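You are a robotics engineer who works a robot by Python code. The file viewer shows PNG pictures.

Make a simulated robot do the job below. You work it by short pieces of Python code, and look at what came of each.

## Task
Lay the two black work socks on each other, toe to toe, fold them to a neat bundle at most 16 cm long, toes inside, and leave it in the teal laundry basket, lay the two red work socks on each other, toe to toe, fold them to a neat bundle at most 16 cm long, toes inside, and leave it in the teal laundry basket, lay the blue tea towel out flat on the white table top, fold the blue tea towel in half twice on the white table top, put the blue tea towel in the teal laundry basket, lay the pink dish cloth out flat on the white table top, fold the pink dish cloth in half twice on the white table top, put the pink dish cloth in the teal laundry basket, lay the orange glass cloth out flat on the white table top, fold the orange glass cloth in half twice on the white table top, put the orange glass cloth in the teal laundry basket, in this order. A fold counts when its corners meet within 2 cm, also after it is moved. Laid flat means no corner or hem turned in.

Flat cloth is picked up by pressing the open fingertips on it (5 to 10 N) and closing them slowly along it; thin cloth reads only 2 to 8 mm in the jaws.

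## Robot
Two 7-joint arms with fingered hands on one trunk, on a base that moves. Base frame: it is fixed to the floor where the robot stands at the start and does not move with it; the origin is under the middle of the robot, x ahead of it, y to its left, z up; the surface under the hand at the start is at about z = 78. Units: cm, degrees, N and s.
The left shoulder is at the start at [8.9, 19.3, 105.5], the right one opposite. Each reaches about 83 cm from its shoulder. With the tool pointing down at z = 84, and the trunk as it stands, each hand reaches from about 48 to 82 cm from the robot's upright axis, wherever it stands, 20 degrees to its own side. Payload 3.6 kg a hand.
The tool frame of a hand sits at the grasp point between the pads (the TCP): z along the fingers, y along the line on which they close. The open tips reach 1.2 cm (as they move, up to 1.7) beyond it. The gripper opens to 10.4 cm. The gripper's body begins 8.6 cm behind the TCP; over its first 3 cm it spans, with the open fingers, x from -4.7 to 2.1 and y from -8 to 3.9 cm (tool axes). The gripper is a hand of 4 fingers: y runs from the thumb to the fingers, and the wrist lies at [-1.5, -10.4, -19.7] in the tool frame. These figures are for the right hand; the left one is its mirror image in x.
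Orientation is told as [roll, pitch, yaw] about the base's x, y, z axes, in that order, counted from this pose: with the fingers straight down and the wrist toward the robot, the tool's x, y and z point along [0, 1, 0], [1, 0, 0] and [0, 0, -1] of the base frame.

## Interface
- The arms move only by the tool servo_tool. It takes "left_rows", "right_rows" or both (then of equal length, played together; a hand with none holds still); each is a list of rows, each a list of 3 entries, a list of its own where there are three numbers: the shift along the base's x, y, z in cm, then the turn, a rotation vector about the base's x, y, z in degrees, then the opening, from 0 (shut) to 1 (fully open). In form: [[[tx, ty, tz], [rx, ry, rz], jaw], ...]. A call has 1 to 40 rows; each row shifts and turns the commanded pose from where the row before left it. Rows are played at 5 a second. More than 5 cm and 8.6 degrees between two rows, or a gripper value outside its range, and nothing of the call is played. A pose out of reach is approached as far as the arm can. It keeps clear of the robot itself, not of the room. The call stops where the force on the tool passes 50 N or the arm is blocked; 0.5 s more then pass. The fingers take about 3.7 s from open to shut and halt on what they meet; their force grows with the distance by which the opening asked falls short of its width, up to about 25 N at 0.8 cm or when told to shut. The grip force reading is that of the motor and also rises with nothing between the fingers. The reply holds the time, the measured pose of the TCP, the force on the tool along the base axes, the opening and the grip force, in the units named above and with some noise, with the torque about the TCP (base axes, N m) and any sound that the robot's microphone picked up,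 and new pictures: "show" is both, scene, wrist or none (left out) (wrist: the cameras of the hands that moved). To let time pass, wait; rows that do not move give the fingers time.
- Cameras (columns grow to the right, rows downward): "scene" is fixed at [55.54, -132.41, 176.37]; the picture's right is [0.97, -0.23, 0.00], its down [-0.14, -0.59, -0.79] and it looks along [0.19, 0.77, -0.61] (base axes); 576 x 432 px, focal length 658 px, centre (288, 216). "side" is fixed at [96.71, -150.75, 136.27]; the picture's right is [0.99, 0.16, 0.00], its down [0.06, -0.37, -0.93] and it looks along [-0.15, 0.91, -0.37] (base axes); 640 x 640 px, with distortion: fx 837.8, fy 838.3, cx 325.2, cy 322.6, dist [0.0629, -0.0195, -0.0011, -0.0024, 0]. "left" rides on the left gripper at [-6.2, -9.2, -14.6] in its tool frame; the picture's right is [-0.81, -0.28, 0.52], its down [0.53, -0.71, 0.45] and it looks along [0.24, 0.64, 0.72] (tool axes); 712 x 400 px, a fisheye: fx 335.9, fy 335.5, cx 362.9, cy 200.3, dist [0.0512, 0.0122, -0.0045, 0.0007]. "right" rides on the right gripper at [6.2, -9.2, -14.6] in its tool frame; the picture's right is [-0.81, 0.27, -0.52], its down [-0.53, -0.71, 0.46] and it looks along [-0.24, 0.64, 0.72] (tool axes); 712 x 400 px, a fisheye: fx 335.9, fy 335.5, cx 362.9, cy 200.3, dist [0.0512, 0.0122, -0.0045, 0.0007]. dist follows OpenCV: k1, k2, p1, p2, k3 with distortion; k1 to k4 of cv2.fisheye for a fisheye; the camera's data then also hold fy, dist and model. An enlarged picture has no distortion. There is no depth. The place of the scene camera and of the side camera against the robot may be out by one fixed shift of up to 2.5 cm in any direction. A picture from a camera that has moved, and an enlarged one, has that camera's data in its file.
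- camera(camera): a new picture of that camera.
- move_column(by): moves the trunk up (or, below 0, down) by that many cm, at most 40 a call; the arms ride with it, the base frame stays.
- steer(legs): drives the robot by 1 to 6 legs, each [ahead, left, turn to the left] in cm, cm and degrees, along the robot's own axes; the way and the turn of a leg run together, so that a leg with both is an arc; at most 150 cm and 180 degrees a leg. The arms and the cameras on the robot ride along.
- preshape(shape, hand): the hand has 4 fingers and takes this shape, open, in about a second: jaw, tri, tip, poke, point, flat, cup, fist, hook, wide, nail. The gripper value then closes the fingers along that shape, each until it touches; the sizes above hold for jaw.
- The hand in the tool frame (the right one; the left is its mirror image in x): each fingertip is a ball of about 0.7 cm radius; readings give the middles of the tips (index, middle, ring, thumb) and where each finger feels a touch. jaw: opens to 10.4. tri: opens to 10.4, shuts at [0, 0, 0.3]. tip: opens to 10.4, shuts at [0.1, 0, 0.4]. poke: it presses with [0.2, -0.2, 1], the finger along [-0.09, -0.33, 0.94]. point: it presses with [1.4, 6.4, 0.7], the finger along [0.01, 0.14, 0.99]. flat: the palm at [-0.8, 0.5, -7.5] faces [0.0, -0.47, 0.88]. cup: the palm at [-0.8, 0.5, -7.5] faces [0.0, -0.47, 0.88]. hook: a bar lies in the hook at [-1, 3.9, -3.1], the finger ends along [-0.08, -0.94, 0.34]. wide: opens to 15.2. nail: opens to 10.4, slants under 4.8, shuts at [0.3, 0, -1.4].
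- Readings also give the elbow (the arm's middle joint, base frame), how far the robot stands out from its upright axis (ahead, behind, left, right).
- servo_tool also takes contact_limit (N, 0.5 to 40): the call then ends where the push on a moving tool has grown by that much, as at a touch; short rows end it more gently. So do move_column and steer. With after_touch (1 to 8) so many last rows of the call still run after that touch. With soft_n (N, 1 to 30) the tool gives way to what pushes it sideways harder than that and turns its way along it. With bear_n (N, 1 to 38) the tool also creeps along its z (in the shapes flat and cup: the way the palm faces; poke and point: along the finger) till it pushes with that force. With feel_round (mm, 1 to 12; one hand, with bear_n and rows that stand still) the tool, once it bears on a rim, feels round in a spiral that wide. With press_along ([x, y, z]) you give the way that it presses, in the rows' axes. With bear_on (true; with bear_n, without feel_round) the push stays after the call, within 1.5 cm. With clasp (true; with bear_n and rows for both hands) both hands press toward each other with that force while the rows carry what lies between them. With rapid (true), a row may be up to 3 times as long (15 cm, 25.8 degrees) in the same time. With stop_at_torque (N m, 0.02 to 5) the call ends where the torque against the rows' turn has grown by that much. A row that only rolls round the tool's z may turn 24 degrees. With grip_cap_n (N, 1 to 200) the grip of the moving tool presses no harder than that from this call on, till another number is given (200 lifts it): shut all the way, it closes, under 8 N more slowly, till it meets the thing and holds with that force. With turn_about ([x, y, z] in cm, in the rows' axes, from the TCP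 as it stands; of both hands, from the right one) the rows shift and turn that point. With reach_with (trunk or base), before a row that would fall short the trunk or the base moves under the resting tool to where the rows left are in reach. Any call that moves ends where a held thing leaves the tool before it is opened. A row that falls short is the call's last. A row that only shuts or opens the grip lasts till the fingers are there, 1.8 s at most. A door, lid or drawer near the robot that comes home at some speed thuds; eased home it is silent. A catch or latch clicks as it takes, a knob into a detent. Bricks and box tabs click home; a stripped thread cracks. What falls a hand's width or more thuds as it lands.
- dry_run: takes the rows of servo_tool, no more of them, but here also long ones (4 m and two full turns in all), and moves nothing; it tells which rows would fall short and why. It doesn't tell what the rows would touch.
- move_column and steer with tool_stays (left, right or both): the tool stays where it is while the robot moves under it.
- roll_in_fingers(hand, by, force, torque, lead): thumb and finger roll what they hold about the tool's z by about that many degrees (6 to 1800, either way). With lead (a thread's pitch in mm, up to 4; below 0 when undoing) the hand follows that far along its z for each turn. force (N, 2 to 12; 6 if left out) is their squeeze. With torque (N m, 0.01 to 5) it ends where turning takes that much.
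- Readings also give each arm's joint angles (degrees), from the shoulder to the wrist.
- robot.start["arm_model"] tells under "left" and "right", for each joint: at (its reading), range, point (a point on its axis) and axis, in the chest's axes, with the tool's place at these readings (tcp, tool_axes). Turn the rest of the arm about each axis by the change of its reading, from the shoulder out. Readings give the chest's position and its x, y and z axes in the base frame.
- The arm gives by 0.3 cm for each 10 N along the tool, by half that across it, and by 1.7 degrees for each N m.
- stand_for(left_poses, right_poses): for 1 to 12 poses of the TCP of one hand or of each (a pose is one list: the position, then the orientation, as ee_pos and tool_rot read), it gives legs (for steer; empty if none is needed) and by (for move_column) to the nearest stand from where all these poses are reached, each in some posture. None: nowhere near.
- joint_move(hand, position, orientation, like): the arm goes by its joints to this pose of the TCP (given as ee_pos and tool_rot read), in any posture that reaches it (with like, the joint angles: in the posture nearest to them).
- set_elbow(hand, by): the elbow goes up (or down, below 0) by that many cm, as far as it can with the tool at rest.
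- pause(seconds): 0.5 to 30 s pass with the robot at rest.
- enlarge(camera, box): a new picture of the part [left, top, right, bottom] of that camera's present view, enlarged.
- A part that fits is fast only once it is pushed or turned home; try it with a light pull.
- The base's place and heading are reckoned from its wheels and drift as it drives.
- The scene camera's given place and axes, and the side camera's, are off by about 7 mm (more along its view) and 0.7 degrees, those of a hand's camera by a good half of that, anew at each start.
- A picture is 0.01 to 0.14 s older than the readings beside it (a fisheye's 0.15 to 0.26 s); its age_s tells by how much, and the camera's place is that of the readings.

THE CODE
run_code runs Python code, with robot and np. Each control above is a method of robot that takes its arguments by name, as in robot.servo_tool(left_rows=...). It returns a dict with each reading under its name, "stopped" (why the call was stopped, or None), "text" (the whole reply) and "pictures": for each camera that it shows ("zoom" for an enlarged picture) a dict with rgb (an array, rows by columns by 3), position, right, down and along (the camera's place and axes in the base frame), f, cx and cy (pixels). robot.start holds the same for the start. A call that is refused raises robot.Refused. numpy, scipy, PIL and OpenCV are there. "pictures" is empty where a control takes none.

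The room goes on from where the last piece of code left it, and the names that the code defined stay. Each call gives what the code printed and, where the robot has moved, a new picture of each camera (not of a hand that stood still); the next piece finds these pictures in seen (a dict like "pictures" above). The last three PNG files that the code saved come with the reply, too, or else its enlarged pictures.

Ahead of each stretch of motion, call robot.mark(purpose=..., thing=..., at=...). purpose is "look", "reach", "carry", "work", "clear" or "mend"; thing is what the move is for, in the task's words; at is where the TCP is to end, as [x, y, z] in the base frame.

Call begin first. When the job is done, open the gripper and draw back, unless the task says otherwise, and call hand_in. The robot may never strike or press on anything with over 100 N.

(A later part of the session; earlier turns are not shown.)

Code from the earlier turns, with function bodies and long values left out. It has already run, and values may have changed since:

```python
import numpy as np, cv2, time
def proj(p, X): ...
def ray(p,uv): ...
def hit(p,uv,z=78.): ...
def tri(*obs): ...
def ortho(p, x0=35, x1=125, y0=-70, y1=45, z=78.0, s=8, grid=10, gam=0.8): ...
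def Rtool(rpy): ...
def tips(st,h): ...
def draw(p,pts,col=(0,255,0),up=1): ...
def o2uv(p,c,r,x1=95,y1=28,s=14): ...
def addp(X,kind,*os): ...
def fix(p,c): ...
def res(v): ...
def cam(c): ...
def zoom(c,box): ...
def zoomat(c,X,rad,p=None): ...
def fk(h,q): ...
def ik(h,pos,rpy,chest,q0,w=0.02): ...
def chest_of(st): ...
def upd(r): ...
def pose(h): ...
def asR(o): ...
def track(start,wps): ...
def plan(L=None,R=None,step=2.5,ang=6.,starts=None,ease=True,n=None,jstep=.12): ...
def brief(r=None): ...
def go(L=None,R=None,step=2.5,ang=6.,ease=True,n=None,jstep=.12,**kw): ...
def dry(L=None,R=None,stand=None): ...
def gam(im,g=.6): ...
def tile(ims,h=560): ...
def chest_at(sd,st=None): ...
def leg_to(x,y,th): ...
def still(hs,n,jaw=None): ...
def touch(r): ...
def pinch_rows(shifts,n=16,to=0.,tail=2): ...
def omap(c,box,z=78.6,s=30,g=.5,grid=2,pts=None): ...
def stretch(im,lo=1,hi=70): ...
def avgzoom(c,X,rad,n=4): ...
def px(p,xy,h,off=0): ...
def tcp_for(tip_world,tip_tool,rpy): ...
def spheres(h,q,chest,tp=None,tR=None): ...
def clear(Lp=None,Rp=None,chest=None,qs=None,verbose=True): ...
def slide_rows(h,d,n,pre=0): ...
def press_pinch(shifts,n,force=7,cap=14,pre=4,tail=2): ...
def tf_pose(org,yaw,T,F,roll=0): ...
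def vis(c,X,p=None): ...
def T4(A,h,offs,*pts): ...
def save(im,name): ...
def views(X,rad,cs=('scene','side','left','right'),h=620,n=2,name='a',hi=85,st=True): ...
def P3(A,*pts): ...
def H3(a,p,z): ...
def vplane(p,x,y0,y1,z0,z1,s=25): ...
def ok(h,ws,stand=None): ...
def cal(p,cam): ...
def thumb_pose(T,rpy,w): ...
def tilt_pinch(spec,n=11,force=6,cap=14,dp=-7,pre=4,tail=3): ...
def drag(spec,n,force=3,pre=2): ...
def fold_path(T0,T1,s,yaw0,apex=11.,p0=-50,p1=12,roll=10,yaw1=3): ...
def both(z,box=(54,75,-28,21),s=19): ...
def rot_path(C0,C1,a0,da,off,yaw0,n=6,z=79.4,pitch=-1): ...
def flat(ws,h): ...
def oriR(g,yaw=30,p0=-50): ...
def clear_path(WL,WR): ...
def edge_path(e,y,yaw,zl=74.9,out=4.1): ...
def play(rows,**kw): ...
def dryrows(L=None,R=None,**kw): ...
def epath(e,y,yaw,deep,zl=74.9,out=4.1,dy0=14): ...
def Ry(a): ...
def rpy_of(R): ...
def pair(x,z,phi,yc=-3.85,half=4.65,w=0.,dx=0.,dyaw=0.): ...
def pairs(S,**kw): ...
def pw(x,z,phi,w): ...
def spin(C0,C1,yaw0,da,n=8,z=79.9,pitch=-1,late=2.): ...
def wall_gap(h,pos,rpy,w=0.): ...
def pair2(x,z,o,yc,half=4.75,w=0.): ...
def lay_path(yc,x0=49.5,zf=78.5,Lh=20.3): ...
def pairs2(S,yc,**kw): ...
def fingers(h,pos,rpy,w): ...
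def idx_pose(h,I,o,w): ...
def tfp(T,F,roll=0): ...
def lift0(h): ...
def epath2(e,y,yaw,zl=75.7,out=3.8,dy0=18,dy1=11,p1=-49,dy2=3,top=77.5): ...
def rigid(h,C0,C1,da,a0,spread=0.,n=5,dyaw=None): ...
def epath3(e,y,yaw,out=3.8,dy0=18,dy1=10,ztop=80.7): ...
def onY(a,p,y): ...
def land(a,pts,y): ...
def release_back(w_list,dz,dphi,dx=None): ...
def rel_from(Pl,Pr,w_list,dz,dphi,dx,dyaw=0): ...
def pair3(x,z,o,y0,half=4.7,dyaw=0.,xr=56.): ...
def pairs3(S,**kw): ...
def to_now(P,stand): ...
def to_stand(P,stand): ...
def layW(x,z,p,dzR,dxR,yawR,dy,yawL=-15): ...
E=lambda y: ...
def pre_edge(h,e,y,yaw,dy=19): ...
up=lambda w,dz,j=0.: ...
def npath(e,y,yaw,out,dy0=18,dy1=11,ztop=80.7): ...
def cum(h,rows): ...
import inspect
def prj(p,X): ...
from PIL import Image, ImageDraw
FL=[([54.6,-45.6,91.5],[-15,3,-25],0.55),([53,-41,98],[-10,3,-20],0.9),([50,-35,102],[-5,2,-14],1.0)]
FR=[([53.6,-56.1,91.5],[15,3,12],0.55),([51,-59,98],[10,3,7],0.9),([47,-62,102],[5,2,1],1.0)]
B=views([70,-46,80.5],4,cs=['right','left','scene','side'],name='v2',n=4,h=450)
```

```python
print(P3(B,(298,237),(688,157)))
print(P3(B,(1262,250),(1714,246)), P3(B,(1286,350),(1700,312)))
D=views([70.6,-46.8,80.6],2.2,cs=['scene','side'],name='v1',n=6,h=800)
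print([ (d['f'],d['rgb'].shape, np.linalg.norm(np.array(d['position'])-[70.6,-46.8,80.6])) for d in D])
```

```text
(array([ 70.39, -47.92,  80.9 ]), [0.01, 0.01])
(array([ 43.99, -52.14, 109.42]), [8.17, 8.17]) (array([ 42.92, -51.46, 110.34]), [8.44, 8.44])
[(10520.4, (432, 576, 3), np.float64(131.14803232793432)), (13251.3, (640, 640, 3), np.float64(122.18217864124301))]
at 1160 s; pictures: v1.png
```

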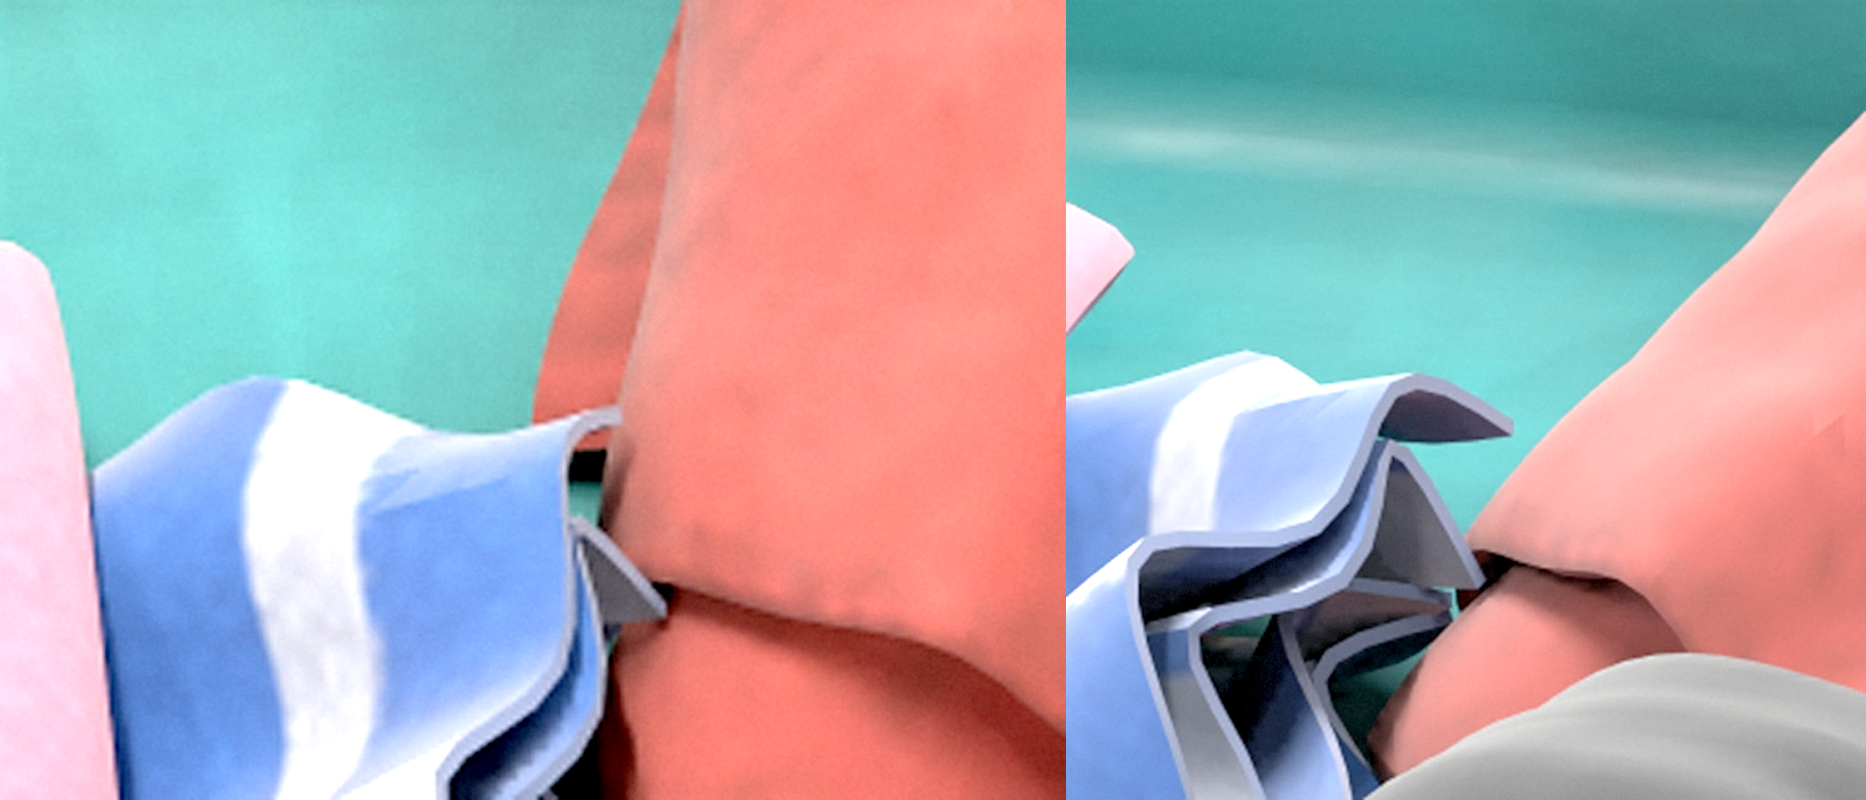

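```python
t=P3(D,(620,412),(1508,427)); s=P3(D,(665,612),(1480,582)); print(t,s,np.linalg.norm(t[0]-s[0]))
for px in ((1450,603),(1449,618)):
    for z in (78.8,79.2,79.6,80.0):
        q=H3(D[1],px,z); print(px,z,q,np.linalg.norm(q-t[0]).round(2),np.linalg.norm(q-s[0]).round(2),(prj(D[0],q)*800/432).round(0))
```

```text
(array([ 71.06, -47.13,  80.62]), [0.06, 0.06]) (array([ 71.1 , -48.3 ,  79.95]), [0.05, 0.05]) 1.3488513631975871
Traceback (most recent call last):
  File "code460", line 4, in <module>
    q=H3(D[1],px,z); print(px,z,q,np.linalg.norm(q-t[0]).round(2),np.linalg.norm(q-s[0]).round(2),(prj(D[0],q)*800/432).round(0))
  File "code62", line 14, in H3
    def H3(a,p,z): return hit(a,px(a,p,a['h'],a['off']),z).round(2)
                                ~~^^^^^^^^^^^^^^^^^^^^^
TypeError: 'tuple' object is not callable
at 1160 s; pictures: none, as the robot has not moved
```

```python
def px(a,p,h,off=0):
    k=a['rgb'].shape[0]/h
    return ((p[0]-off)*k,p[1]*k)
print(P3(D,(620,412),(1508,427)))
for pp in ((1450,603),(1449,618)):
    for z in (78.8,79.2,79.4,79.6,79.8,80.0):
        q=H3(D[1],pp,z); print(pp,z,q,np.linalg.norm(q-t[0]).round(2),np.linalg.norm(q-s[0]).round(2),(prj(D[0],q)*800/432).round(0))
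```

```text
(array([ 71.06, -47.13,  80.62]), [0.06, 0.06])
(1450, 603) 78.8 [ 70.4  -46.64  78.8 ] 2.0 2.14 [511. 569.]
(1450, 603) 79.2 [ 70.59 -47.36  79.2 ] 1.51 1.31 [558. 603.]
(1450, 603) 79.4 [ 70.68 -47.71  79.4 ] 1.4 0.91 [582. 620.]
(1450, 603) 79.6 [ 70.78 -48.07  79.6 ] 1.42 0.53 [607. 637.]
(1450, 603) 79.8 [ 70.87 -48.43  79.8 ] 1.55 0.3 [630. 655.]
(1450, 603) 80.0 [ 70.96 -48.79  80.  ] 1.77 0.51 [654. 672.]
(1449, 618) 78.8 [ 70.45 -46.87  78.8 ] 1.94 1.95 [525. 593.]
(1449, 618) 79.2 [ 70.64 -47.58  79.2 ] 1.55 1.14 [573. 627.]
(1449, 618) 79.4 [ 70.73 -47.94  79.4 ] 1.5 0.75 [596. 644.]
(1449, 618) 79.6 [ 70.82 -48.29  79.6 ] 1.56 0.45 [619. 661.]
(1449, 618) 79.8 [ 70.92 -48.65  79.8 ] 1.73 0.42 [645. 678.]
(1449, 618) 80.0 [ 71.01 -49.01  80.  ] 1.98 0.72 [669. 696.]
at 1160 s; pictures: none, as the robot has not moved
```

```python
a=robot.start['pictures']
n1=robot.camera(camera='scene')['pictures']['scene']['rgb']; n2=robot.camera(camera='side')['pictures']['side']['rgb']
print(a.keys())
Image.fromarray(np.hstack([a['scene']['rgb'],n1]).astype(np.uint8)).save('v1.png')
if 'side' in a: Image.fromarray(np.hstack([a['side']['rgb'],n2]).astype(np.uint8)).save('v2.png')
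E=views([77,-52,80.5],11,cs=['right','left'],name='v3',n=3)
```

```text
dict_keys(['scene', 'right', 'left', 'side'])
at 1165 s; pictures: v1.png, v2.png, v3.png
```

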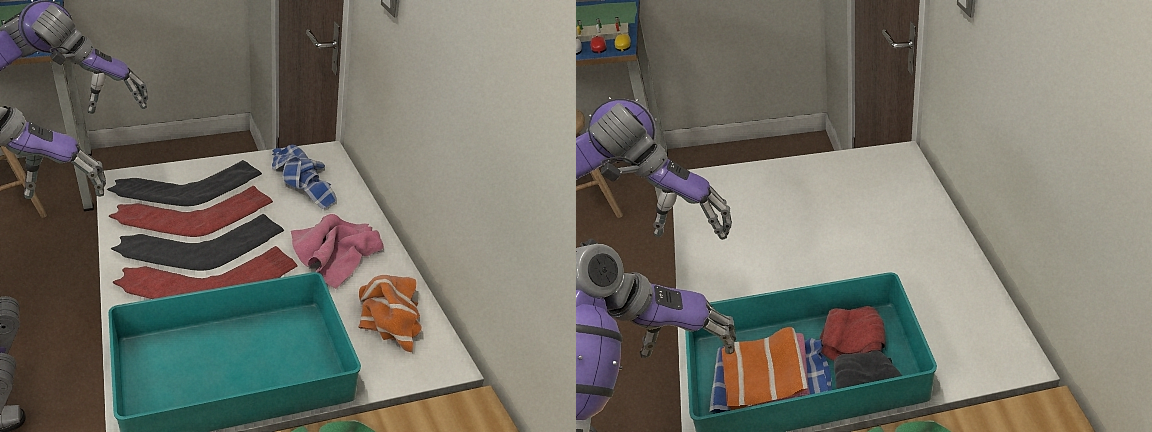

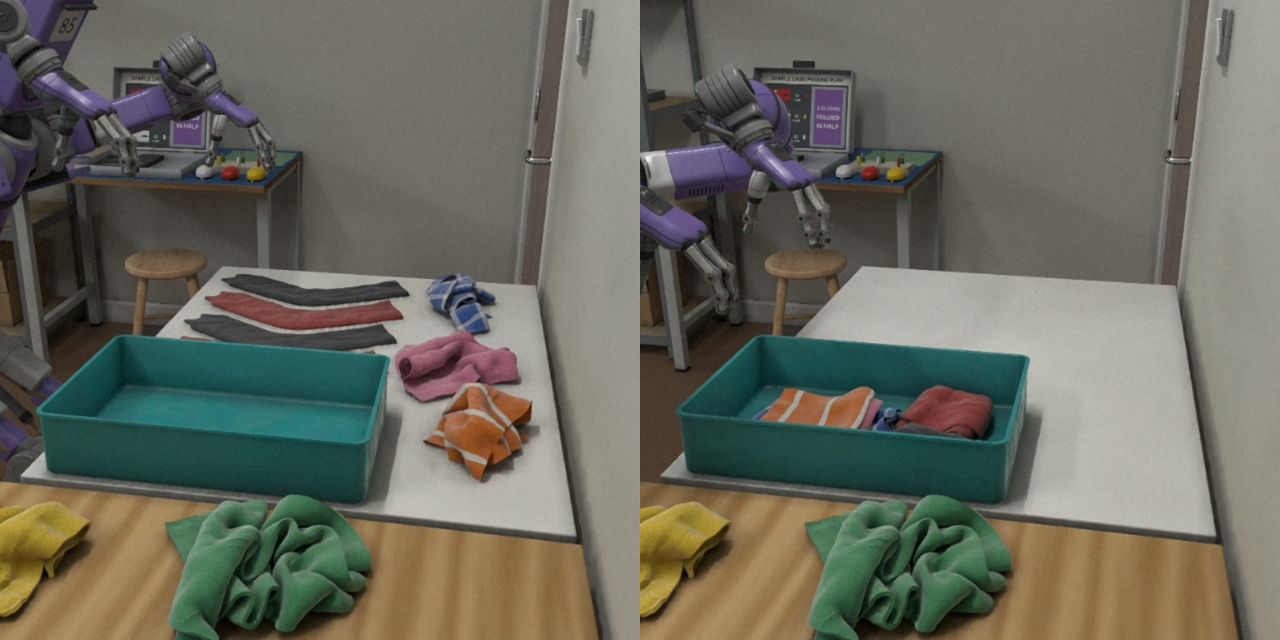

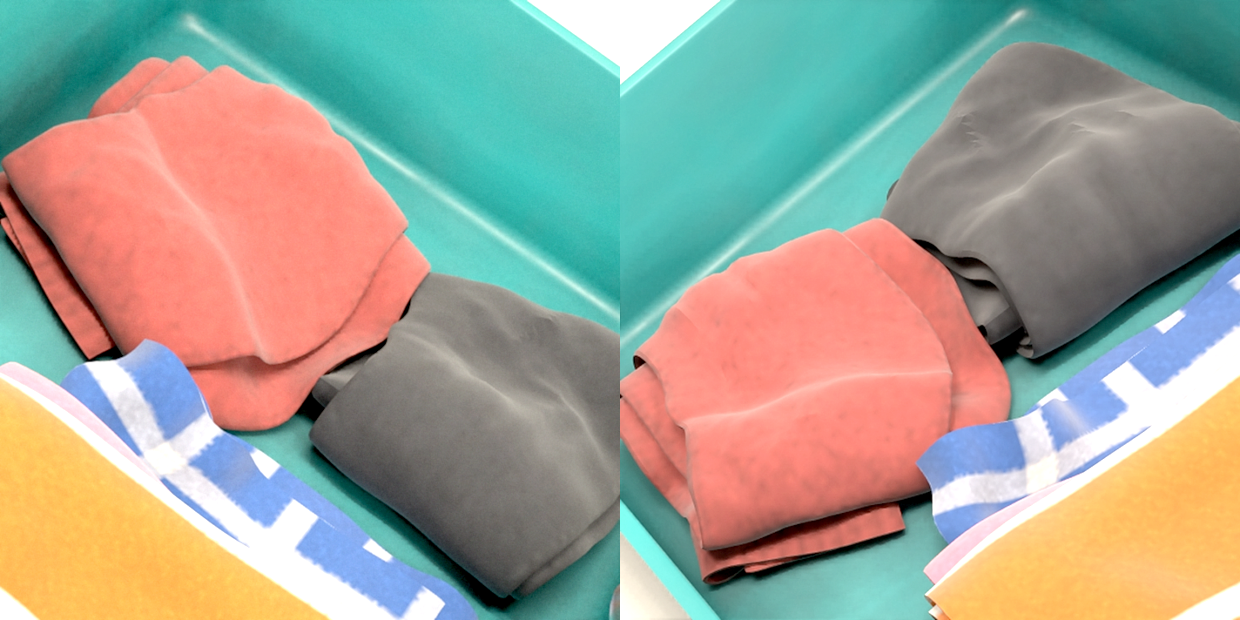

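```python
red=[H3(E[0],p,z) for p,z in (((0,178),78.8),((88,358),78.6),((230,430),79.2),((430,270),80.0),((225,66),81.0),((150,58),80.0))]
print(np.array(red)); R_=np.array(red); print('red extent',np.ptp(R_[:,0]),np.ptp(R_[:,1]), np.linalg.norm(R_[:,None,:2]-R_[None,:,:2],axis=2).max())
F=views([77,-57.5,80.5],9,cs=['right','left'],name='v1',n=3)
```

```text
[[ 75.03 -40.56  78.8 ]
 [ 70.55 -46.35  78.6 ]
 [ 70.52 -51.27  79.2 ]
 [ 81.2  -53.71  80.  ]
 [ 83.34 -43.97  81.  ]
 [ 82.7  -41.59  80.  ]]
red extent 12.820000000000007 13.149999999999999 15.558110425112691
at 1169 s; pictures: v1.png
```

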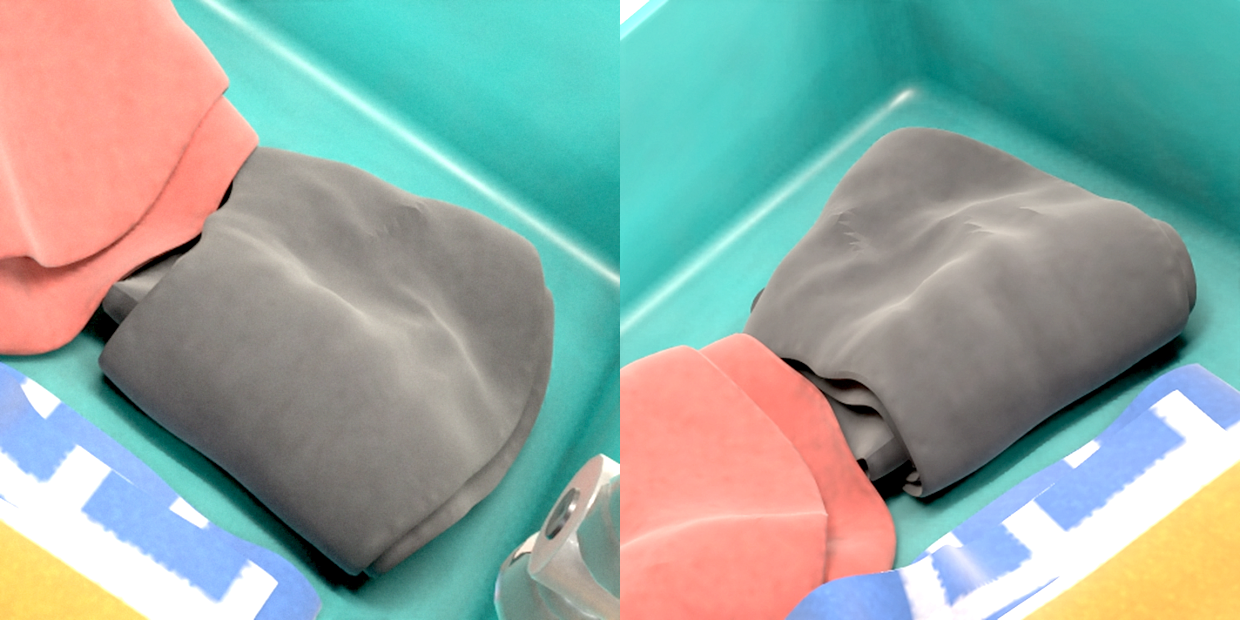

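Request:
hand_in()

```text
Handed in.
```

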